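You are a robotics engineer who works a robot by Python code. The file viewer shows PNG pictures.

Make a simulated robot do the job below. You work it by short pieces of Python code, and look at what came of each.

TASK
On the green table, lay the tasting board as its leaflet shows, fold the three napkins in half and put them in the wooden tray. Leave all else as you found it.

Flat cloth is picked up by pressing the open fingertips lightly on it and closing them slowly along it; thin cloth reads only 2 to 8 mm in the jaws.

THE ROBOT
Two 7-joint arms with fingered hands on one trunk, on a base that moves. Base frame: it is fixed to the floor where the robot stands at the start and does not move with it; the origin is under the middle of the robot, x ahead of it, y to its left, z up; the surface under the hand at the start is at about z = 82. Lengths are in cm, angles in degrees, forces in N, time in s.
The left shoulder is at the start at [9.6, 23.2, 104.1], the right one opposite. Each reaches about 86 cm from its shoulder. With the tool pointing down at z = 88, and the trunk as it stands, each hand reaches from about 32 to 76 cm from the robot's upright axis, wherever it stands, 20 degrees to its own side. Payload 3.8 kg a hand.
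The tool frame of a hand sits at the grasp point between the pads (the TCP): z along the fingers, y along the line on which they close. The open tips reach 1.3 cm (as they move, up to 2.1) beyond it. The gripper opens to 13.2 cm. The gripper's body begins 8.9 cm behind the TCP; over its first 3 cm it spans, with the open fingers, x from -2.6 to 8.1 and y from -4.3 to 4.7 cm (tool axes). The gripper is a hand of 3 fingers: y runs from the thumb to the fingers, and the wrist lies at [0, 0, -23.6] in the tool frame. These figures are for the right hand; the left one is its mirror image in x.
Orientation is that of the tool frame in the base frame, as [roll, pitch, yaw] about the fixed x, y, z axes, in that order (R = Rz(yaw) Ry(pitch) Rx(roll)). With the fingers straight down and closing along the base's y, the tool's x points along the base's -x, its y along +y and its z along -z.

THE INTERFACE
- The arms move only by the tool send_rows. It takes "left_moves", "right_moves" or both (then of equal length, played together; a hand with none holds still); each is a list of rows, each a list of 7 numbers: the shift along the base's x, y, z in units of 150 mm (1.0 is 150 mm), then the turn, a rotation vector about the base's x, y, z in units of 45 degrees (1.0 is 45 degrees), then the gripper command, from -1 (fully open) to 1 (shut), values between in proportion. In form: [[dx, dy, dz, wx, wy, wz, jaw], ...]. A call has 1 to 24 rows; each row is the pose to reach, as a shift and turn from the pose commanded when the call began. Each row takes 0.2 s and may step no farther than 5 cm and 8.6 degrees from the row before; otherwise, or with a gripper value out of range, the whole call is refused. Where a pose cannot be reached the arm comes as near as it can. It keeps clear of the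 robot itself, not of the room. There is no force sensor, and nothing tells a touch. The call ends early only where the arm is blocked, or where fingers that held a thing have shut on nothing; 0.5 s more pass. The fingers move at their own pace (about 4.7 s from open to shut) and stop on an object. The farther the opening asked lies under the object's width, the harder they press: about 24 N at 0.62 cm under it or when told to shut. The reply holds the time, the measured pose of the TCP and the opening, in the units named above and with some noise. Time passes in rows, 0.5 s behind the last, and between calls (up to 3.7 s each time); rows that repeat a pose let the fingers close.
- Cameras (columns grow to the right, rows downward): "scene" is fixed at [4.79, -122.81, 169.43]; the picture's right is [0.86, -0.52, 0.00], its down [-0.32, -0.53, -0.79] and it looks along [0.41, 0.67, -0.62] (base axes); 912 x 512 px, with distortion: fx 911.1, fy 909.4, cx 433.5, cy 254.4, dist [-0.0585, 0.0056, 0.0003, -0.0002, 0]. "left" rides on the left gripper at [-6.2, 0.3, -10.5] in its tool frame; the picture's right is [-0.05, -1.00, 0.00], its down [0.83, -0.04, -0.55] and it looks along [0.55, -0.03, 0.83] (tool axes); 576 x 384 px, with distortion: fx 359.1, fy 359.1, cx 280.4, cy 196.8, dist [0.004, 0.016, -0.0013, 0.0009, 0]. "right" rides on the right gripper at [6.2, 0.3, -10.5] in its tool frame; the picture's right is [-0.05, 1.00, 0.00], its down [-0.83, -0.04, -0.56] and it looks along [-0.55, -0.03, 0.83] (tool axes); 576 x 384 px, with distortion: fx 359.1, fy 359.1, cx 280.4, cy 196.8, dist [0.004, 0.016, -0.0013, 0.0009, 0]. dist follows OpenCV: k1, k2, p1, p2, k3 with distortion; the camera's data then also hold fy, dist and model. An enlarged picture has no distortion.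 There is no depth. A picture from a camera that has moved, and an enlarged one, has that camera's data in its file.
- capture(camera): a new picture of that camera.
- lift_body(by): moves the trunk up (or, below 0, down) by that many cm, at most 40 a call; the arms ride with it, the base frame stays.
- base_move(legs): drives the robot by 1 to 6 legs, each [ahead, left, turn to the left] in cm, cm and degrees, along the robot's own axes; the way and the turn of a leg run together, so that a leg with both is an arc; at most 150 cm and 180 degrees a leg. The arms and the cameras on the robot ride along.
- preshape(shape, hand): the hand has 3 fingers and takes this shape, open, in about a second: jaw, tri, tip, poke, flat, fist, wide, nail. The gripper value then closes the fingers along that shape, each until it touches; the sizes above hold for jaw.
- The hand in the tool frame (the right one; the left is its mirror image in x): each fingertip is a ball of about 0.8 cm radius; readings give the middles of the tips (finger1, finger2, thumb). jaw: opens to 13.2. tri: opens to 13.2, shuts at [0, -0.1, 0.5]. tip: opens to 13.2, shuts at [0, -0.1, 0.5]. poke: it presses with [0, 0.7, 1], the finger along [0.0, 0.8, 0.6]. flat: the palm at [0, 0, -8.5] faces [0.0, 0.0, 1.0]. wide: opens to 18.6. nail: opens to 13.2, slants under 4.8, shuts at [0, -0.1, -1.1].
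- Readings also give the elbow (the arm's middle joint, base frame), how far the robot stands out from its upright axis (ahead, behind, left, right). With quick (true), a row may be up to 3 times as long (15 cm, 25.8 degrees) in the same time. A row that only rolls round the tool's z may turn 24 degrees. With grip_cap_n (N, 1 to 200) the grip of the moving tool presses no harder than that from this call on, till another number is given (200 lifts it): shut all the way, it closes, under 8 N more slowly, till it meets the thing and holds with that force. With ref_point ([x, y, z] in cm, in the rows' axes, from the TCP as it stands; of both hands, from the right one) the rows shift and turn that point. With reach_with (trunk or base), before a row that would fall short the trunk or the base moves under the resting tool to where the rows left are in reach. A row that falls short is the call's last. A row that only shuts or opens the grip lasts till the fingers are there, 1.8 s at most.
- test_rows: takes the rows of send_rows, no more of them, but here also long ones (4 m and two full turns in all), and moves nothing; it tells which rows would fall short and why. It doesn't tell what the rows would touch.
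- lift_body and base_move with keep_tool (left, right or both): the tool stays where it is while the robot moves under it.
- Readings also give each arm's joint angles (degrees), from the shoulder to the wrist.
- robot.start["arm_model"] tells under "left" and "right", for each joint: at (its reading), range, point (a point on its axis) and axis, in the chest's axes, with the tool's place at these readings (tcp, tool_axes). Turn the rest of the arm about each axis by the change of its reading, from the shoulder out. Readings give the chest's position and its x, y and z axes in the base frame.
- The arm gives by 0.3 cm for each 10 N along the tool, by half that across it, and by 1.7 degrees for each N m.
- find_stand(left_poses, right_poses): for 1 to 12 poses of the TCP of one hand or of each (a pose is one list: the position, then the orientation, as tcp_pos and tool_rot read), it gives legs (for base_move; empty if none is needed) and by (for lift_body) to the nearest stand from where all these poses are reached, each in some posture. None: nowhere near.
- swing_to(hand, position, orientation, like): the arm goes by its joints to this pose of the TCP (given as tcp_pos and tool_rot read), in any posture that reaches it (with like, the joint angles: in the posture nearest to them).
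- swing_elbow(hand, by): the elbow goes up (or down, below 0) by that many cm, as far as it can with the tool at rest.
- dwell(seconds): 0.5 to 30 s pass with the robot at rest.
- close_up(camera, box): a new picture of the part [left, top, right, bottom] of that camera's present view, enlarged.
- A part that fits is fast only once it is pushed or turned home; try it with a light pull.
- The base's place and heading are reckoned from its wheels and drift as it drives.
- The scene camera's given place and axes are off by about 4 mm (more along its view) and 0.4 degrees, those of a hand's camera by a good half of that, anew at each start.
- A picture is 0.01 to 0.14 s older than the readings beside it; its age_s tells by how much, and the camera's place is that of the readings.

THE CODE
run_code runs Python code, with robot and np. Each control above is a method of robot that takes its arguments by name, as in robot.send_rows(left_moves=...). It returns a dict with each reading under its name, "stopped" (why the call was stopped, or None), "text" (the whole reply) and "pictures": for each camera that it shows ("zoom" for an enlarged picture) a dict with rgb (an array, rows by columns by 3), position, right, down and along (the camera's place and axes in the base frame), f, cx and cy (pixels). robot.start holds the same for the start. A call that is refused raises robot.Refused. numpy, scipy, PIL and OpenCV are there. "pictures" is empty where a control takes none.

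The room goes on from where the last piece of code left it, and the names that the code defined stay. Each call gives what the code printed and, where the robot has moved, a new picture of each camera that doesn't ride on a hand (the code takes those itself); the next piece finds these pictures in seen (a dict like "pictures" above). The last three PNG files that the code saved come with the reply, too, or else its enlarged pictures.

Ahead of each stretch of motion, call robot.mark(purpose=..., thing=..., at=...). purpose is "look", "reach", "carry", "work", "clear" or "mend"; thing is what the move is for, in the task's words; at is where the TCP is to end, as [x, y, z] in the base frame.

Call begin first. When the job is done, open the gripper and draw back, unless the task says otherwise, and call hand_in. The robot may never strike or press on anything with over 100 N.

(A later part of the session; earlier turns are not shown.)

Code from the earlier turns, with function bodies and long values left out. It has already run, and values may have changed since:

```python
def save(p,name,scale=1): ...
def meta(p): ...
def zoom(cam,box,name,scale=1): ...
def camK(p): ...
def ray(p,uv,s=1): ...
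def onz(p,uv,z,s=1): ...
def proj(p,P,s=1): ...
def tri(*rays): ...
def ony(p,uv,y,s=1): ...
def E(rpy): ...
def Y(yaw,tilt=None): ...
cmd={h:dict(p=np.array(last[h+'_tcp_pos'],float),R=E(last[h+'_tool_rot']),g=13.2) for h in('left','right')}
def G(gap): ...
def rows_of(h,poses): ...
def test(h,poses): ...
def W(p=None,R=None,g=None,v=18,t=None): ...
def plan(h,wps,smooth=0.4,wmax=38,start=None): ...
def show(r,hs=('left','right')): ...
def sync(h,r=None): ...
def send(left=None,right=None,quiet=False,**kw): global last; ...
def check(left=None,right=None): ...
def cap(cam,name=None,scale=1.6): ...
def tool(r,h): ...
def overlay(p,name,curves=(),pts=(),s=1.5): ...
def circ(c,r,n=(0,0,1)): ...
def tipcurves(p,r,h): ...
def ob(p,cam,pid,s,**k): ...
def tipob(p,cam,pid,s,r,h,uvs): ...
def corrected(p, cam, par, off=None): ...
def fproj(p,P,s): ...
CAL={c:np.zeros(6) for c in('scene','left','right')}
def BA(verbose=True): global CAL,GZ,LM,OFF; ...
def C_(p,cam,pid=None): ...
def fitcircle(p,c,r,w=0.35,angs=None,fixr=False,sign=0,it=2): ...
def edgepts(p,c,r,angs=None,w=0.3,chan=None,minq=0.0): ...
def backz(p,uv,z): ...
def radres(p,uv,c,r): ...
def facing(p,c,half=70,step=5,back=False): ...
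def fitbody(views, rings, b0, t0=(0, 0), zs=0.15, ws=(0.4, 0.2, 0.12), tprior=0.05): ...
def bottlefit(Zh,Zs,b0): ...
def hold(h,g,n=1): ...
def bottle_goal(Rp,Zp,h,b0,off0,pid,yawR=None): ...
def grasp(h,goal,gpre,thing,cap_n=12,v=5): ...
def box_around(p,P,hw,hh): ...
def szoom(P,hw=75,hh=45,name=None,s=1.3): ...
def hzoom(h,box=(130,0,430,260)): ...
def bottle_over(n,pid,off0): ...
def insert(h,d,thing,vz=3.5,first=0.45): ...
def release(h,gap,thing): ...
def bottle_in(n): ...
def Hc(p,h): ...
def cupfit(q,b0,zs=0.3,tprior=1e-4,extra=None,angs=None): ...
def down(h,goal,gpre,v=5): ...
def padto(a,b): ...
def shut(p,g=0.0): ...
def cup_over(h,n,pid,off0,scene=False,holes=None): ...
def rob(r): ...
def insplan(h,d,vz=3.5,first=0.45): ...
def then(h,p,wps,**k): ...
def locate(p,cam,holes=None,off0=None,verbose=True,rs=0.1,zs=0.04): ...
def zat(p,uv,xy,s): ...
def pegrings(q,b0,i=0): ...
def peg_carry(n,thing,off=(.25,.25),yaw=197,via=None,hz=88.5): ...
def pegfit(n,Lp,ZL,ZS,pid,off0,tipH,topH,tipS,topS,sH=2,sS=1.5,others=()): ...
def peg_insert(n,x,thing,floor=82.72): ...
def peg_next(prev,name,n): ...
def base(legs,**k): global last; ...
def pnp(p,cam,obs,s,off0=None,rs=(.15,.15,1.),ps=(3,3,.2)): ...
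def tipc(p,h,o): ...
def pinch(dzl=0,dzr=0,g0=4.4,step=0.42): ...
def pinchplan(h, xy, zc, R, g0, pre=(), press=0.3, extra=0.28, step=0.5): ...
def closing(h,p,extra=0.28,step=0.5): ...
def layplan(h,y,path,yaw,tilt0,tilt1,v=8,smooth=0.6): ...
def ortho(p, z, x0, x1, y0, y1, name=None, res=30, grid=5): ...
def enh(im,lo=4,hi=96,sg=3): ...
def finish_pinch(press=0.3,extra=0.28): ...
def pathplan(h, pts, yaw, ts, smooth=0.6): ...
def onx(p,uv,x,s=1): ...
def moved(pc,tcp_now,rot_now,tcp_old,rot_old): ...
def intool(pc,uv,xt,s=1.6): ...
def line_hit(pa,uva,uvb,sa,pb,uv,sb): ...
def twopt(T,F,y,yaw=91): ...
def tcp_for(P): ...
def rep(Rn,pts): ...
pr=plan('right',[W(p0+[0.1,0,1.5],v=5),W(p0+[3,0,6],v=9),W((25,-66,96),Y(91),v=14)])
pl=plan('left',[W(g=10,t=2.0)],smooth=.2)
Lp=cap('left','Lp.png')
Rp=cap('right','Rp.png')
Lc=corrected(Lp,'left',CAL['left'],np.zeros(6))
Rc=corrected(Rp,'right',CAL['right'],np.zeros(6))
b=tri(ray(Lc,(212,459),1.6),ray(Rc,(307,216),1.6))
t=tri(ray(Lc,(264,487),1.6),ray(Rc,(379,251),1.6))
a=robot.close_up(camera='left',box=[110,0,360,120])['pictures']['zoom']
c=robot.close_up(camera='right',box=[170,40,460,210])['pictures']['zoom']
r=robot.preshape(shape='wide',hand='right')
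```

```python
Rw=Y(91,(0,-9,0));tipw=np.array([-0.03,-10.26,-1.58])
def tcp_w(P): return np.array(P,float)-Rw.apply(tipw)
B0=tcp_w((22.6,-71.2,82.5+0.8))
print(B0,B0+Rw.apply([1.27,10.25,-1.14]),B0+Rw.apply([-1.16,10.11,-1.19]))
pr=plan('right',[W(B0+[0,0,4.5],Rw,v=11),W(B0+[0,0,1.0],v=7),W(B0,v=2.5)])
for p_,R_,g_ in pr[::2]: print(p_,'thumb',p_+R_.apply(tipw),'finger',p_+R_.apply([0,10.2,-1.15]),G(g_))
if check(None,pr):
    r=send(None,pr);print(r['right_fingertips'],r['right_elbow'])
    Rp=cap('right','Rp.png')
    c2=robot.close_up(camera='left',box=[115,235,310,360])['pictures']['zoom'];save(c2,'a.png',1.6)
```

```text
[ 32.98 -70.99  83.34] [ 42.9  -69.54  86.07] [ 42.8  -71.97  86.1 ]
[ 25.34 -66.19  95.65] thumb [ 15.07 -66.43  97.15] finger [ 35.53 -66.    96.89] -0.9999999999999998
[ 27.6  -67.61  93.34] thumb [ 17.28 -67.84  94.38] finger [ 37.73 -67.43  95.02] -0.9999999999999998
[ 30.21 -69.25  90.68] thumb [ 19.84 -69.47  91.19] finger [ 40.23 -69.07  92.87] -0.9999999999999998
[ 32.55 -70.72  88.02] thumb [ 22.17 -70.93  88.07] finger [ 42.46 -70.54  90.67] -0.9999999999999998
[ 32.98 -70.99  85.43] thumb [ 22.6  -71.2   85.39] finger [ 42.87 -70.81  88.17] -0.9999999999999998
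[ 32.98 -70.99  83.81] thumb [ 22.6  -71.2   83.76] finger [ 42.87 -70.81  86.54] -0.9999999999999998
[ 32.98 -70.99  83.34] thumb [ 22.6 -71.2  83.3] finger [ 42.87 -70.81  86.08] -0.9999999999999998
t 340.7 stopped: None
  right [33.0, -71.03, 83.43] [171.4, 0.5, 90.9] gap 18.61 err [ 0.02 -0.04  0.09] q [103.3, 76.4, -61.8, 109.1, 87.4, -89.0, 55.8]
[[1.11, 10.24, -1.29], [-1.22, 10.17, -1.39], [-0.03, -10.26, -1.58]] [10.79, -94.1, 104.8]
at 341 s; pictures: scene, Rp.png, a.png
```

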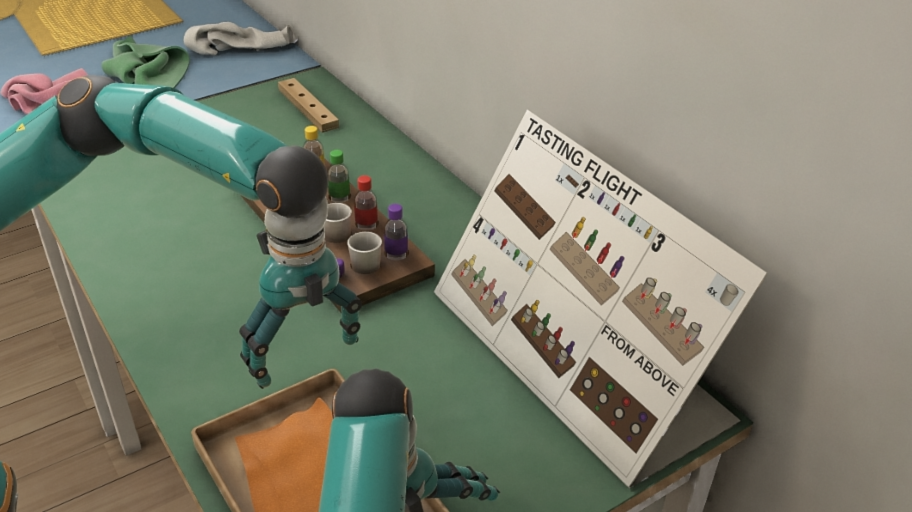

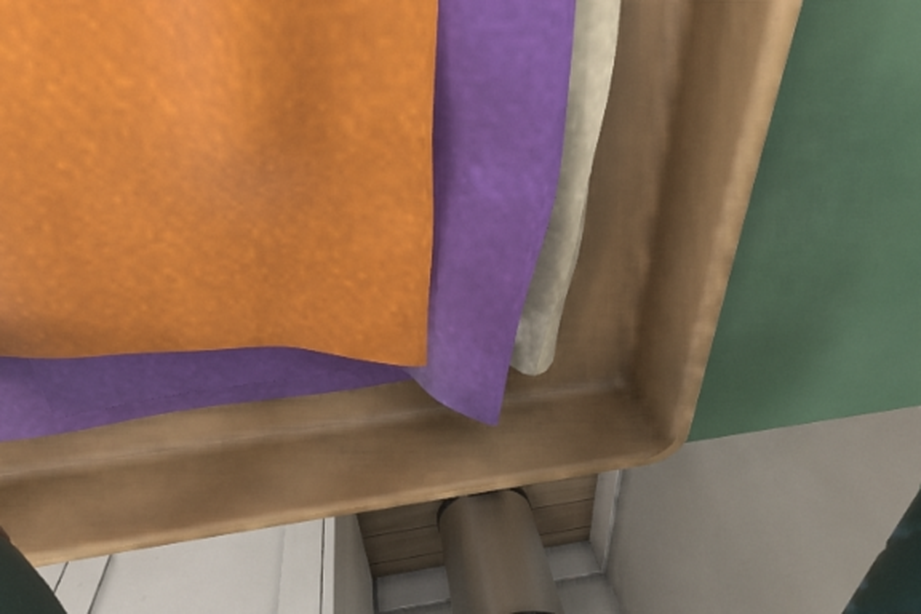

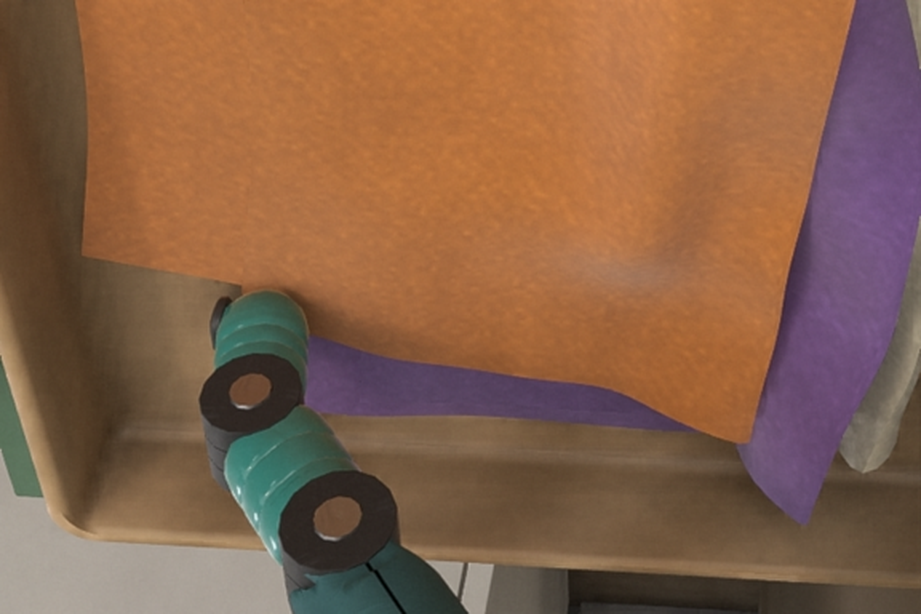

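```python
B1=tcp_w((20.8,-71.1,82.33+0.8))
pr=plan('right',[W(B0+[-0.1,0,-0.08],t=.2),W(B1,v=1.8)],smooth=.2)
robot.mark(purpose='work',thing='orange napkin',at=[float(v) for v in B1])
r=send(None,pr);print(r['right_fingertips'])
Rp=cap('right','Rp.png');Lp=cap('left','Lp.png')
c2=robot.close_up(camera='left',box=[115,235,310,360])['pictures']['zoom'];save(c2,'a.png',1.6)
```

```text
t 343.1 stopped: None
  right [31.13, -70.89, 83.32] [171.6, 0.4, 90.8] gap 18.61 err [-0.05  0.    0.15] q [102.3, 78.2, -61.1, 113.4, 87.9, -88.8, 58.4]
[[1.11, 10.24, -1.29], [-1.22, 10.17, -1.39], [-0.03, -10.26, -1.58]]
at 343 s; pictures: scene, Rp.png, Lp.png, a.png
```

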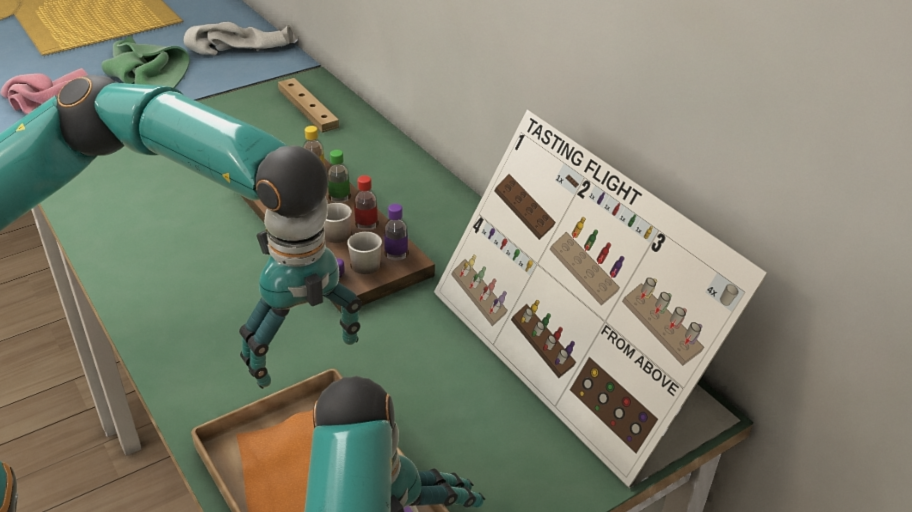

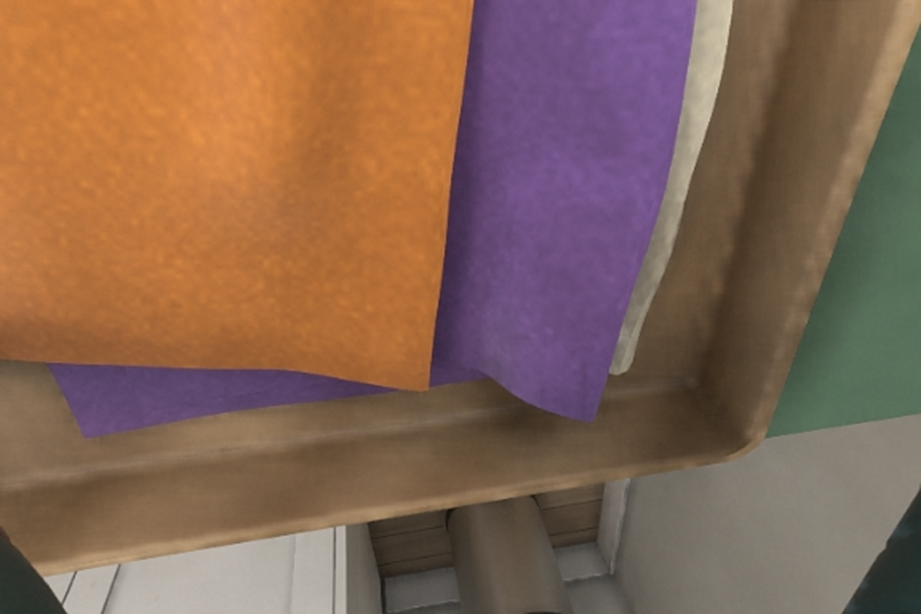

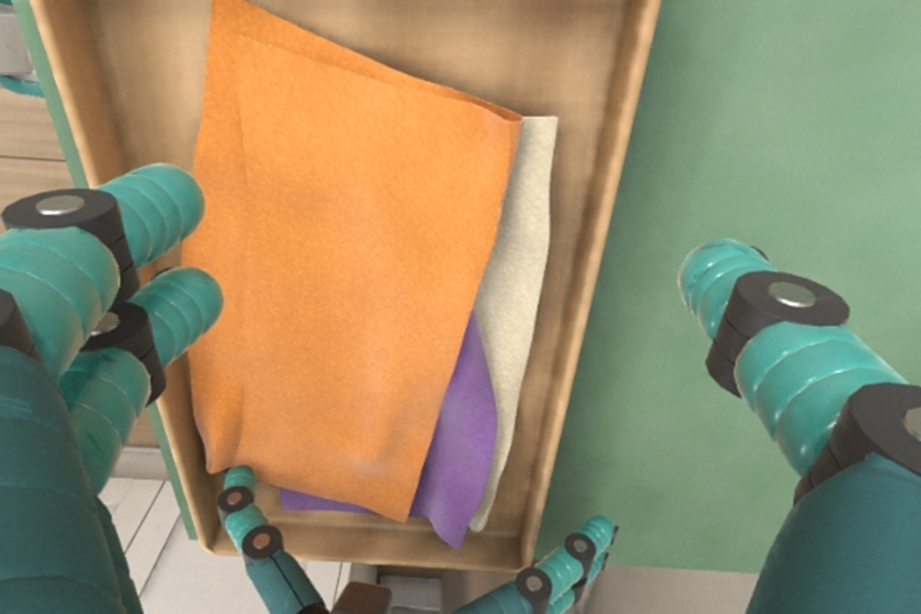

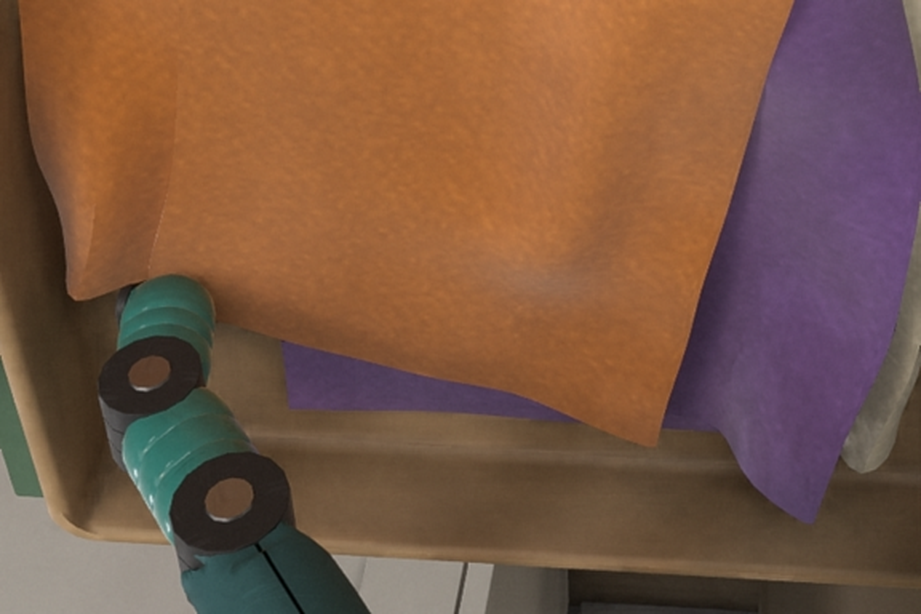

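```python
p0=cmd['right']['p']
pr=plan('right',[W(p0+[0.2,0,2.0],v=5),W((27,-68,97),Y(91),v=14)])
robot.mark(purpose='clear',thing='orange napkin',at=[27,-68,97])
print(check(None,pr))
r=send(None,pr)
Rp=cap('right','Rp.png');Lp=cap('left','Lp.png')
Lc=corrected(Lp,'left',CAL['left'],np.zeros(6));Rc=corrected(Rp,'right',CAL['right'],np.zeros(6))
c=robot.close_up(camera='right',box=[130,0,440,200])['pictures']['zoom'];save(c,'c.png',1.8)
```

```text
True
t 345.5 stopped: None
  right [26.95, -68.0, 97.03] [179.8, 0.3, 91.1] gap 18.61 err [-0.05  0.    0.03] q [124.1, 75.7, -63.2, 106.7, 109.3, -105.3, 61.5]
at 345 s; pictures: scene, Rp.png, Lp.png, c.png
```

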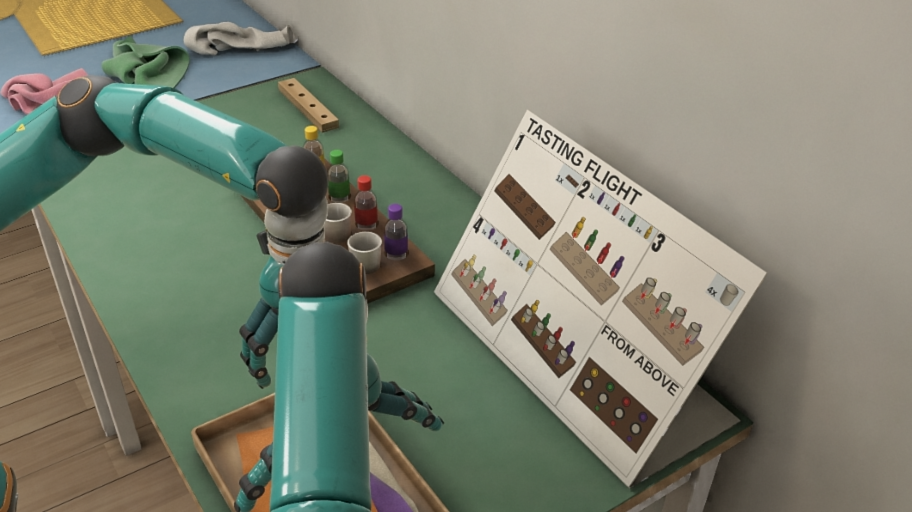

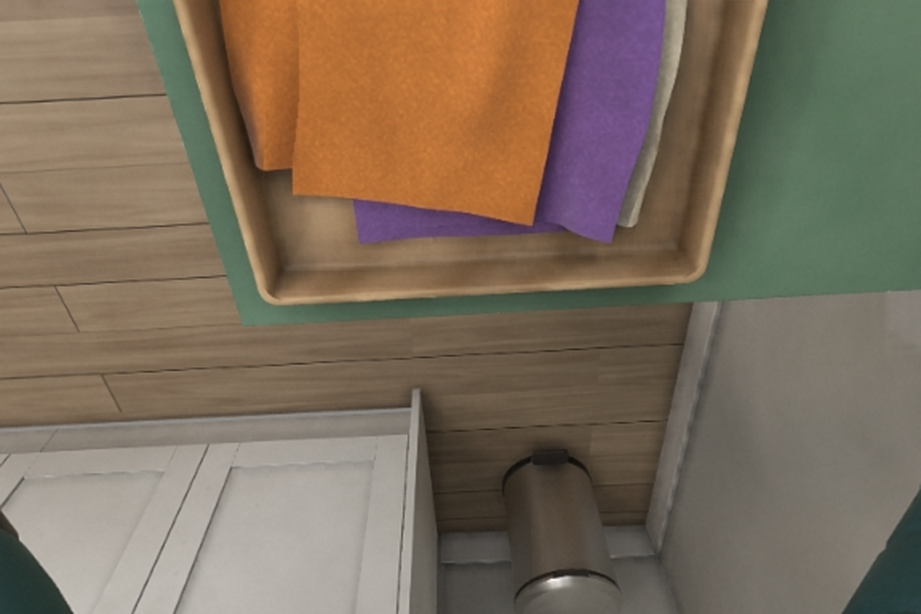

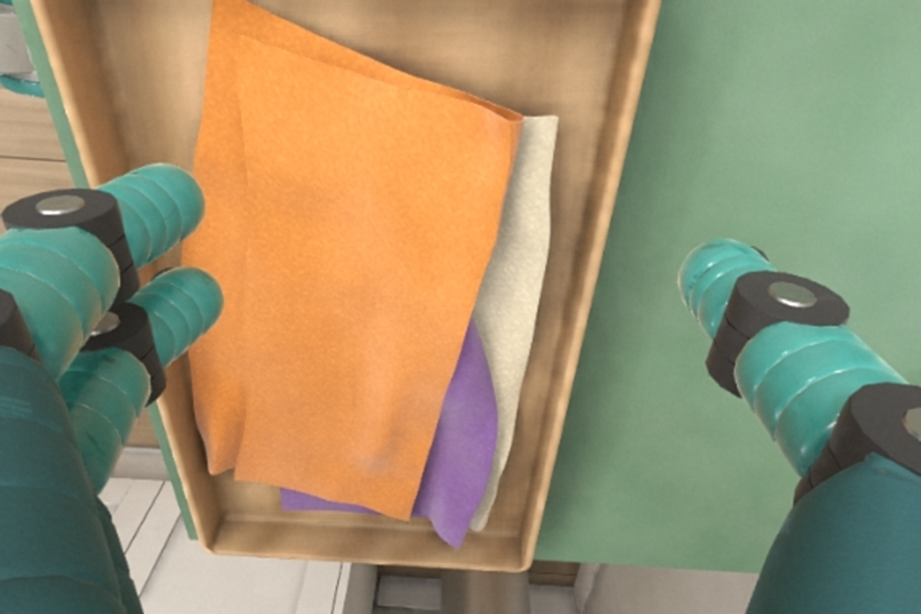

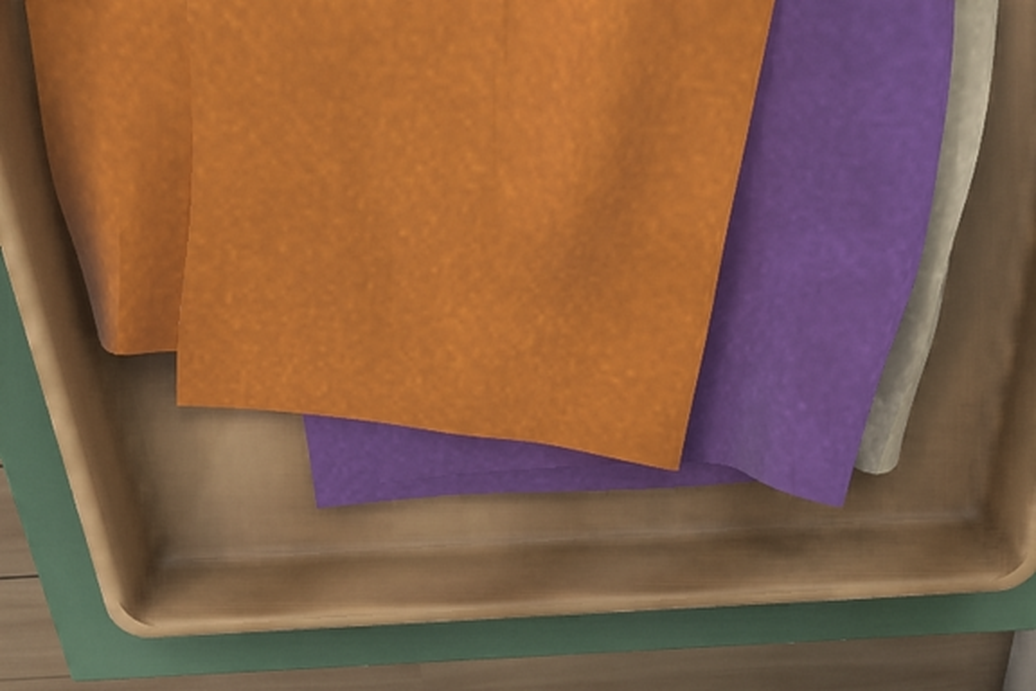

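```python
t=tri(ray(Lc,(235,480),1.6),ray(Rc,(293,193),1.6));a_=tri(ray(Lc,(214,475),1.6),ray(Rc,(260,170),1.6));print(t,a_)
print('left corners',onz(Lc,(214,-10),82.6,1.6),onz(Lc,(237,33),82.9,1.6))
pl=plan('left',[W((19,-43,104),Y(272),g=13.2,t=1.5)],smooth=.6)
pr=plan('right',[W((17,-71,104),Y(91),t=1.5)],smooth=.6)
print(check(pl,pr))
robot.mark(purpose='clear',thing='napkins in the wooden tray',at=[18,-57,104])
r=send(pl,pr)
Lp=cap('left','Lp.png')
z1=szoom(np.array([52,-12,87]),125,110,'S1.png',s=1.2)
z2=szoom(np.array([28,-55,84]),130,75,'S2.png',s=1.2)
```

```text
(array([ 19.94, -71.44,  83.19]), [0.012435853457561987, 0.012435853457563203]) (array([ 19.14, -70.06,  84.1 ]), [0.09633332513130825, 0.09633332513130523])
left corners [ 22.   -46.37  82.6 ] [ 22.75 -47.61  82.9 ]
True
t 348.1 stopped: None
  left [19.0, -42.94, 104.02] [179.9, -0.1, -88.0] gap 13.17 err [0.   0.06 0.02] q [153.1, 56.2, -80.3, 104.7, -53.2, 96.1, 86.4]
  right [17.01, -70.96, 104.01] [-179.9, 0.0, 90.8] gap 18.61 err [0.01 0.04 0.01] q [130.8, 86.9, -55.0, 118.0, 125.3, -112.6, 69.8]
at 348 s; pictures: scene, Lp.png, S1.png, S2.png
```

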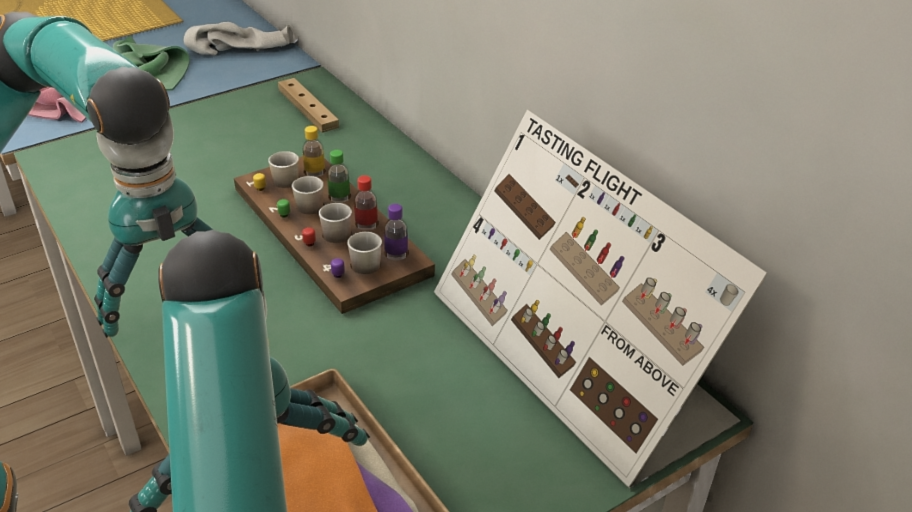

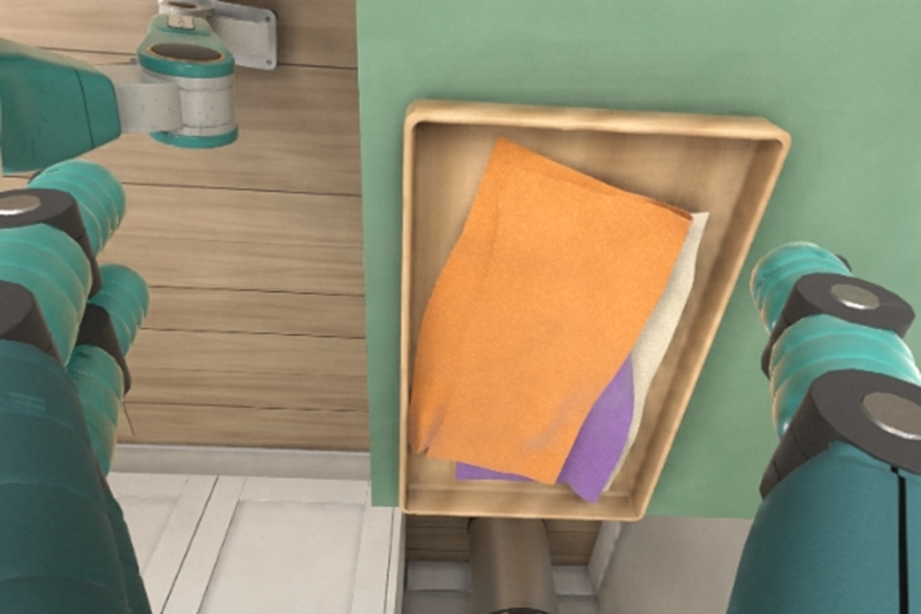

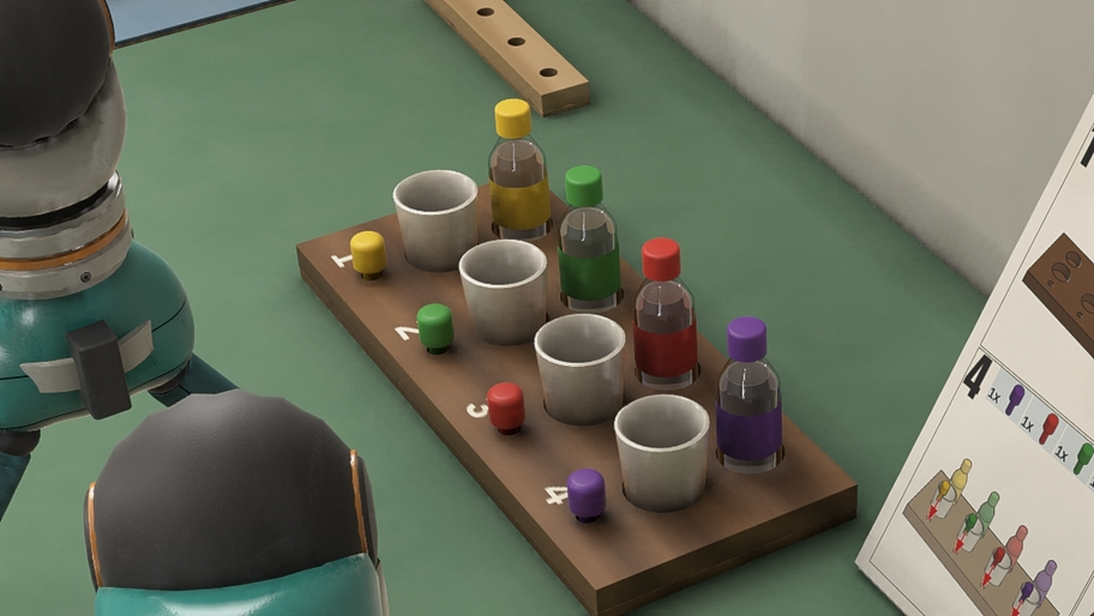

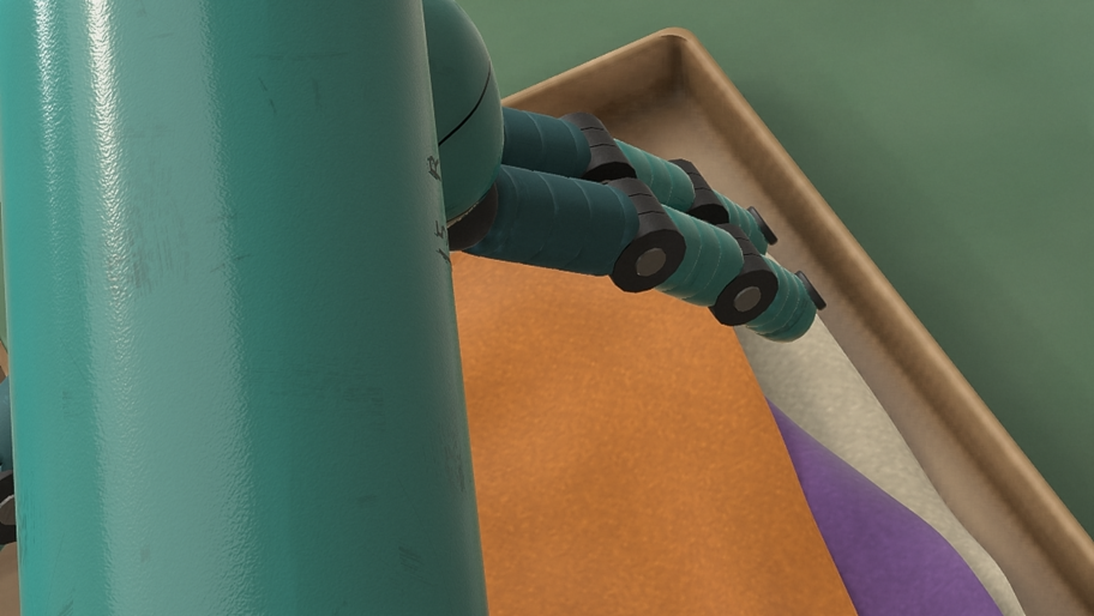

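Request:
hand_in()

```text
Handed in.
```

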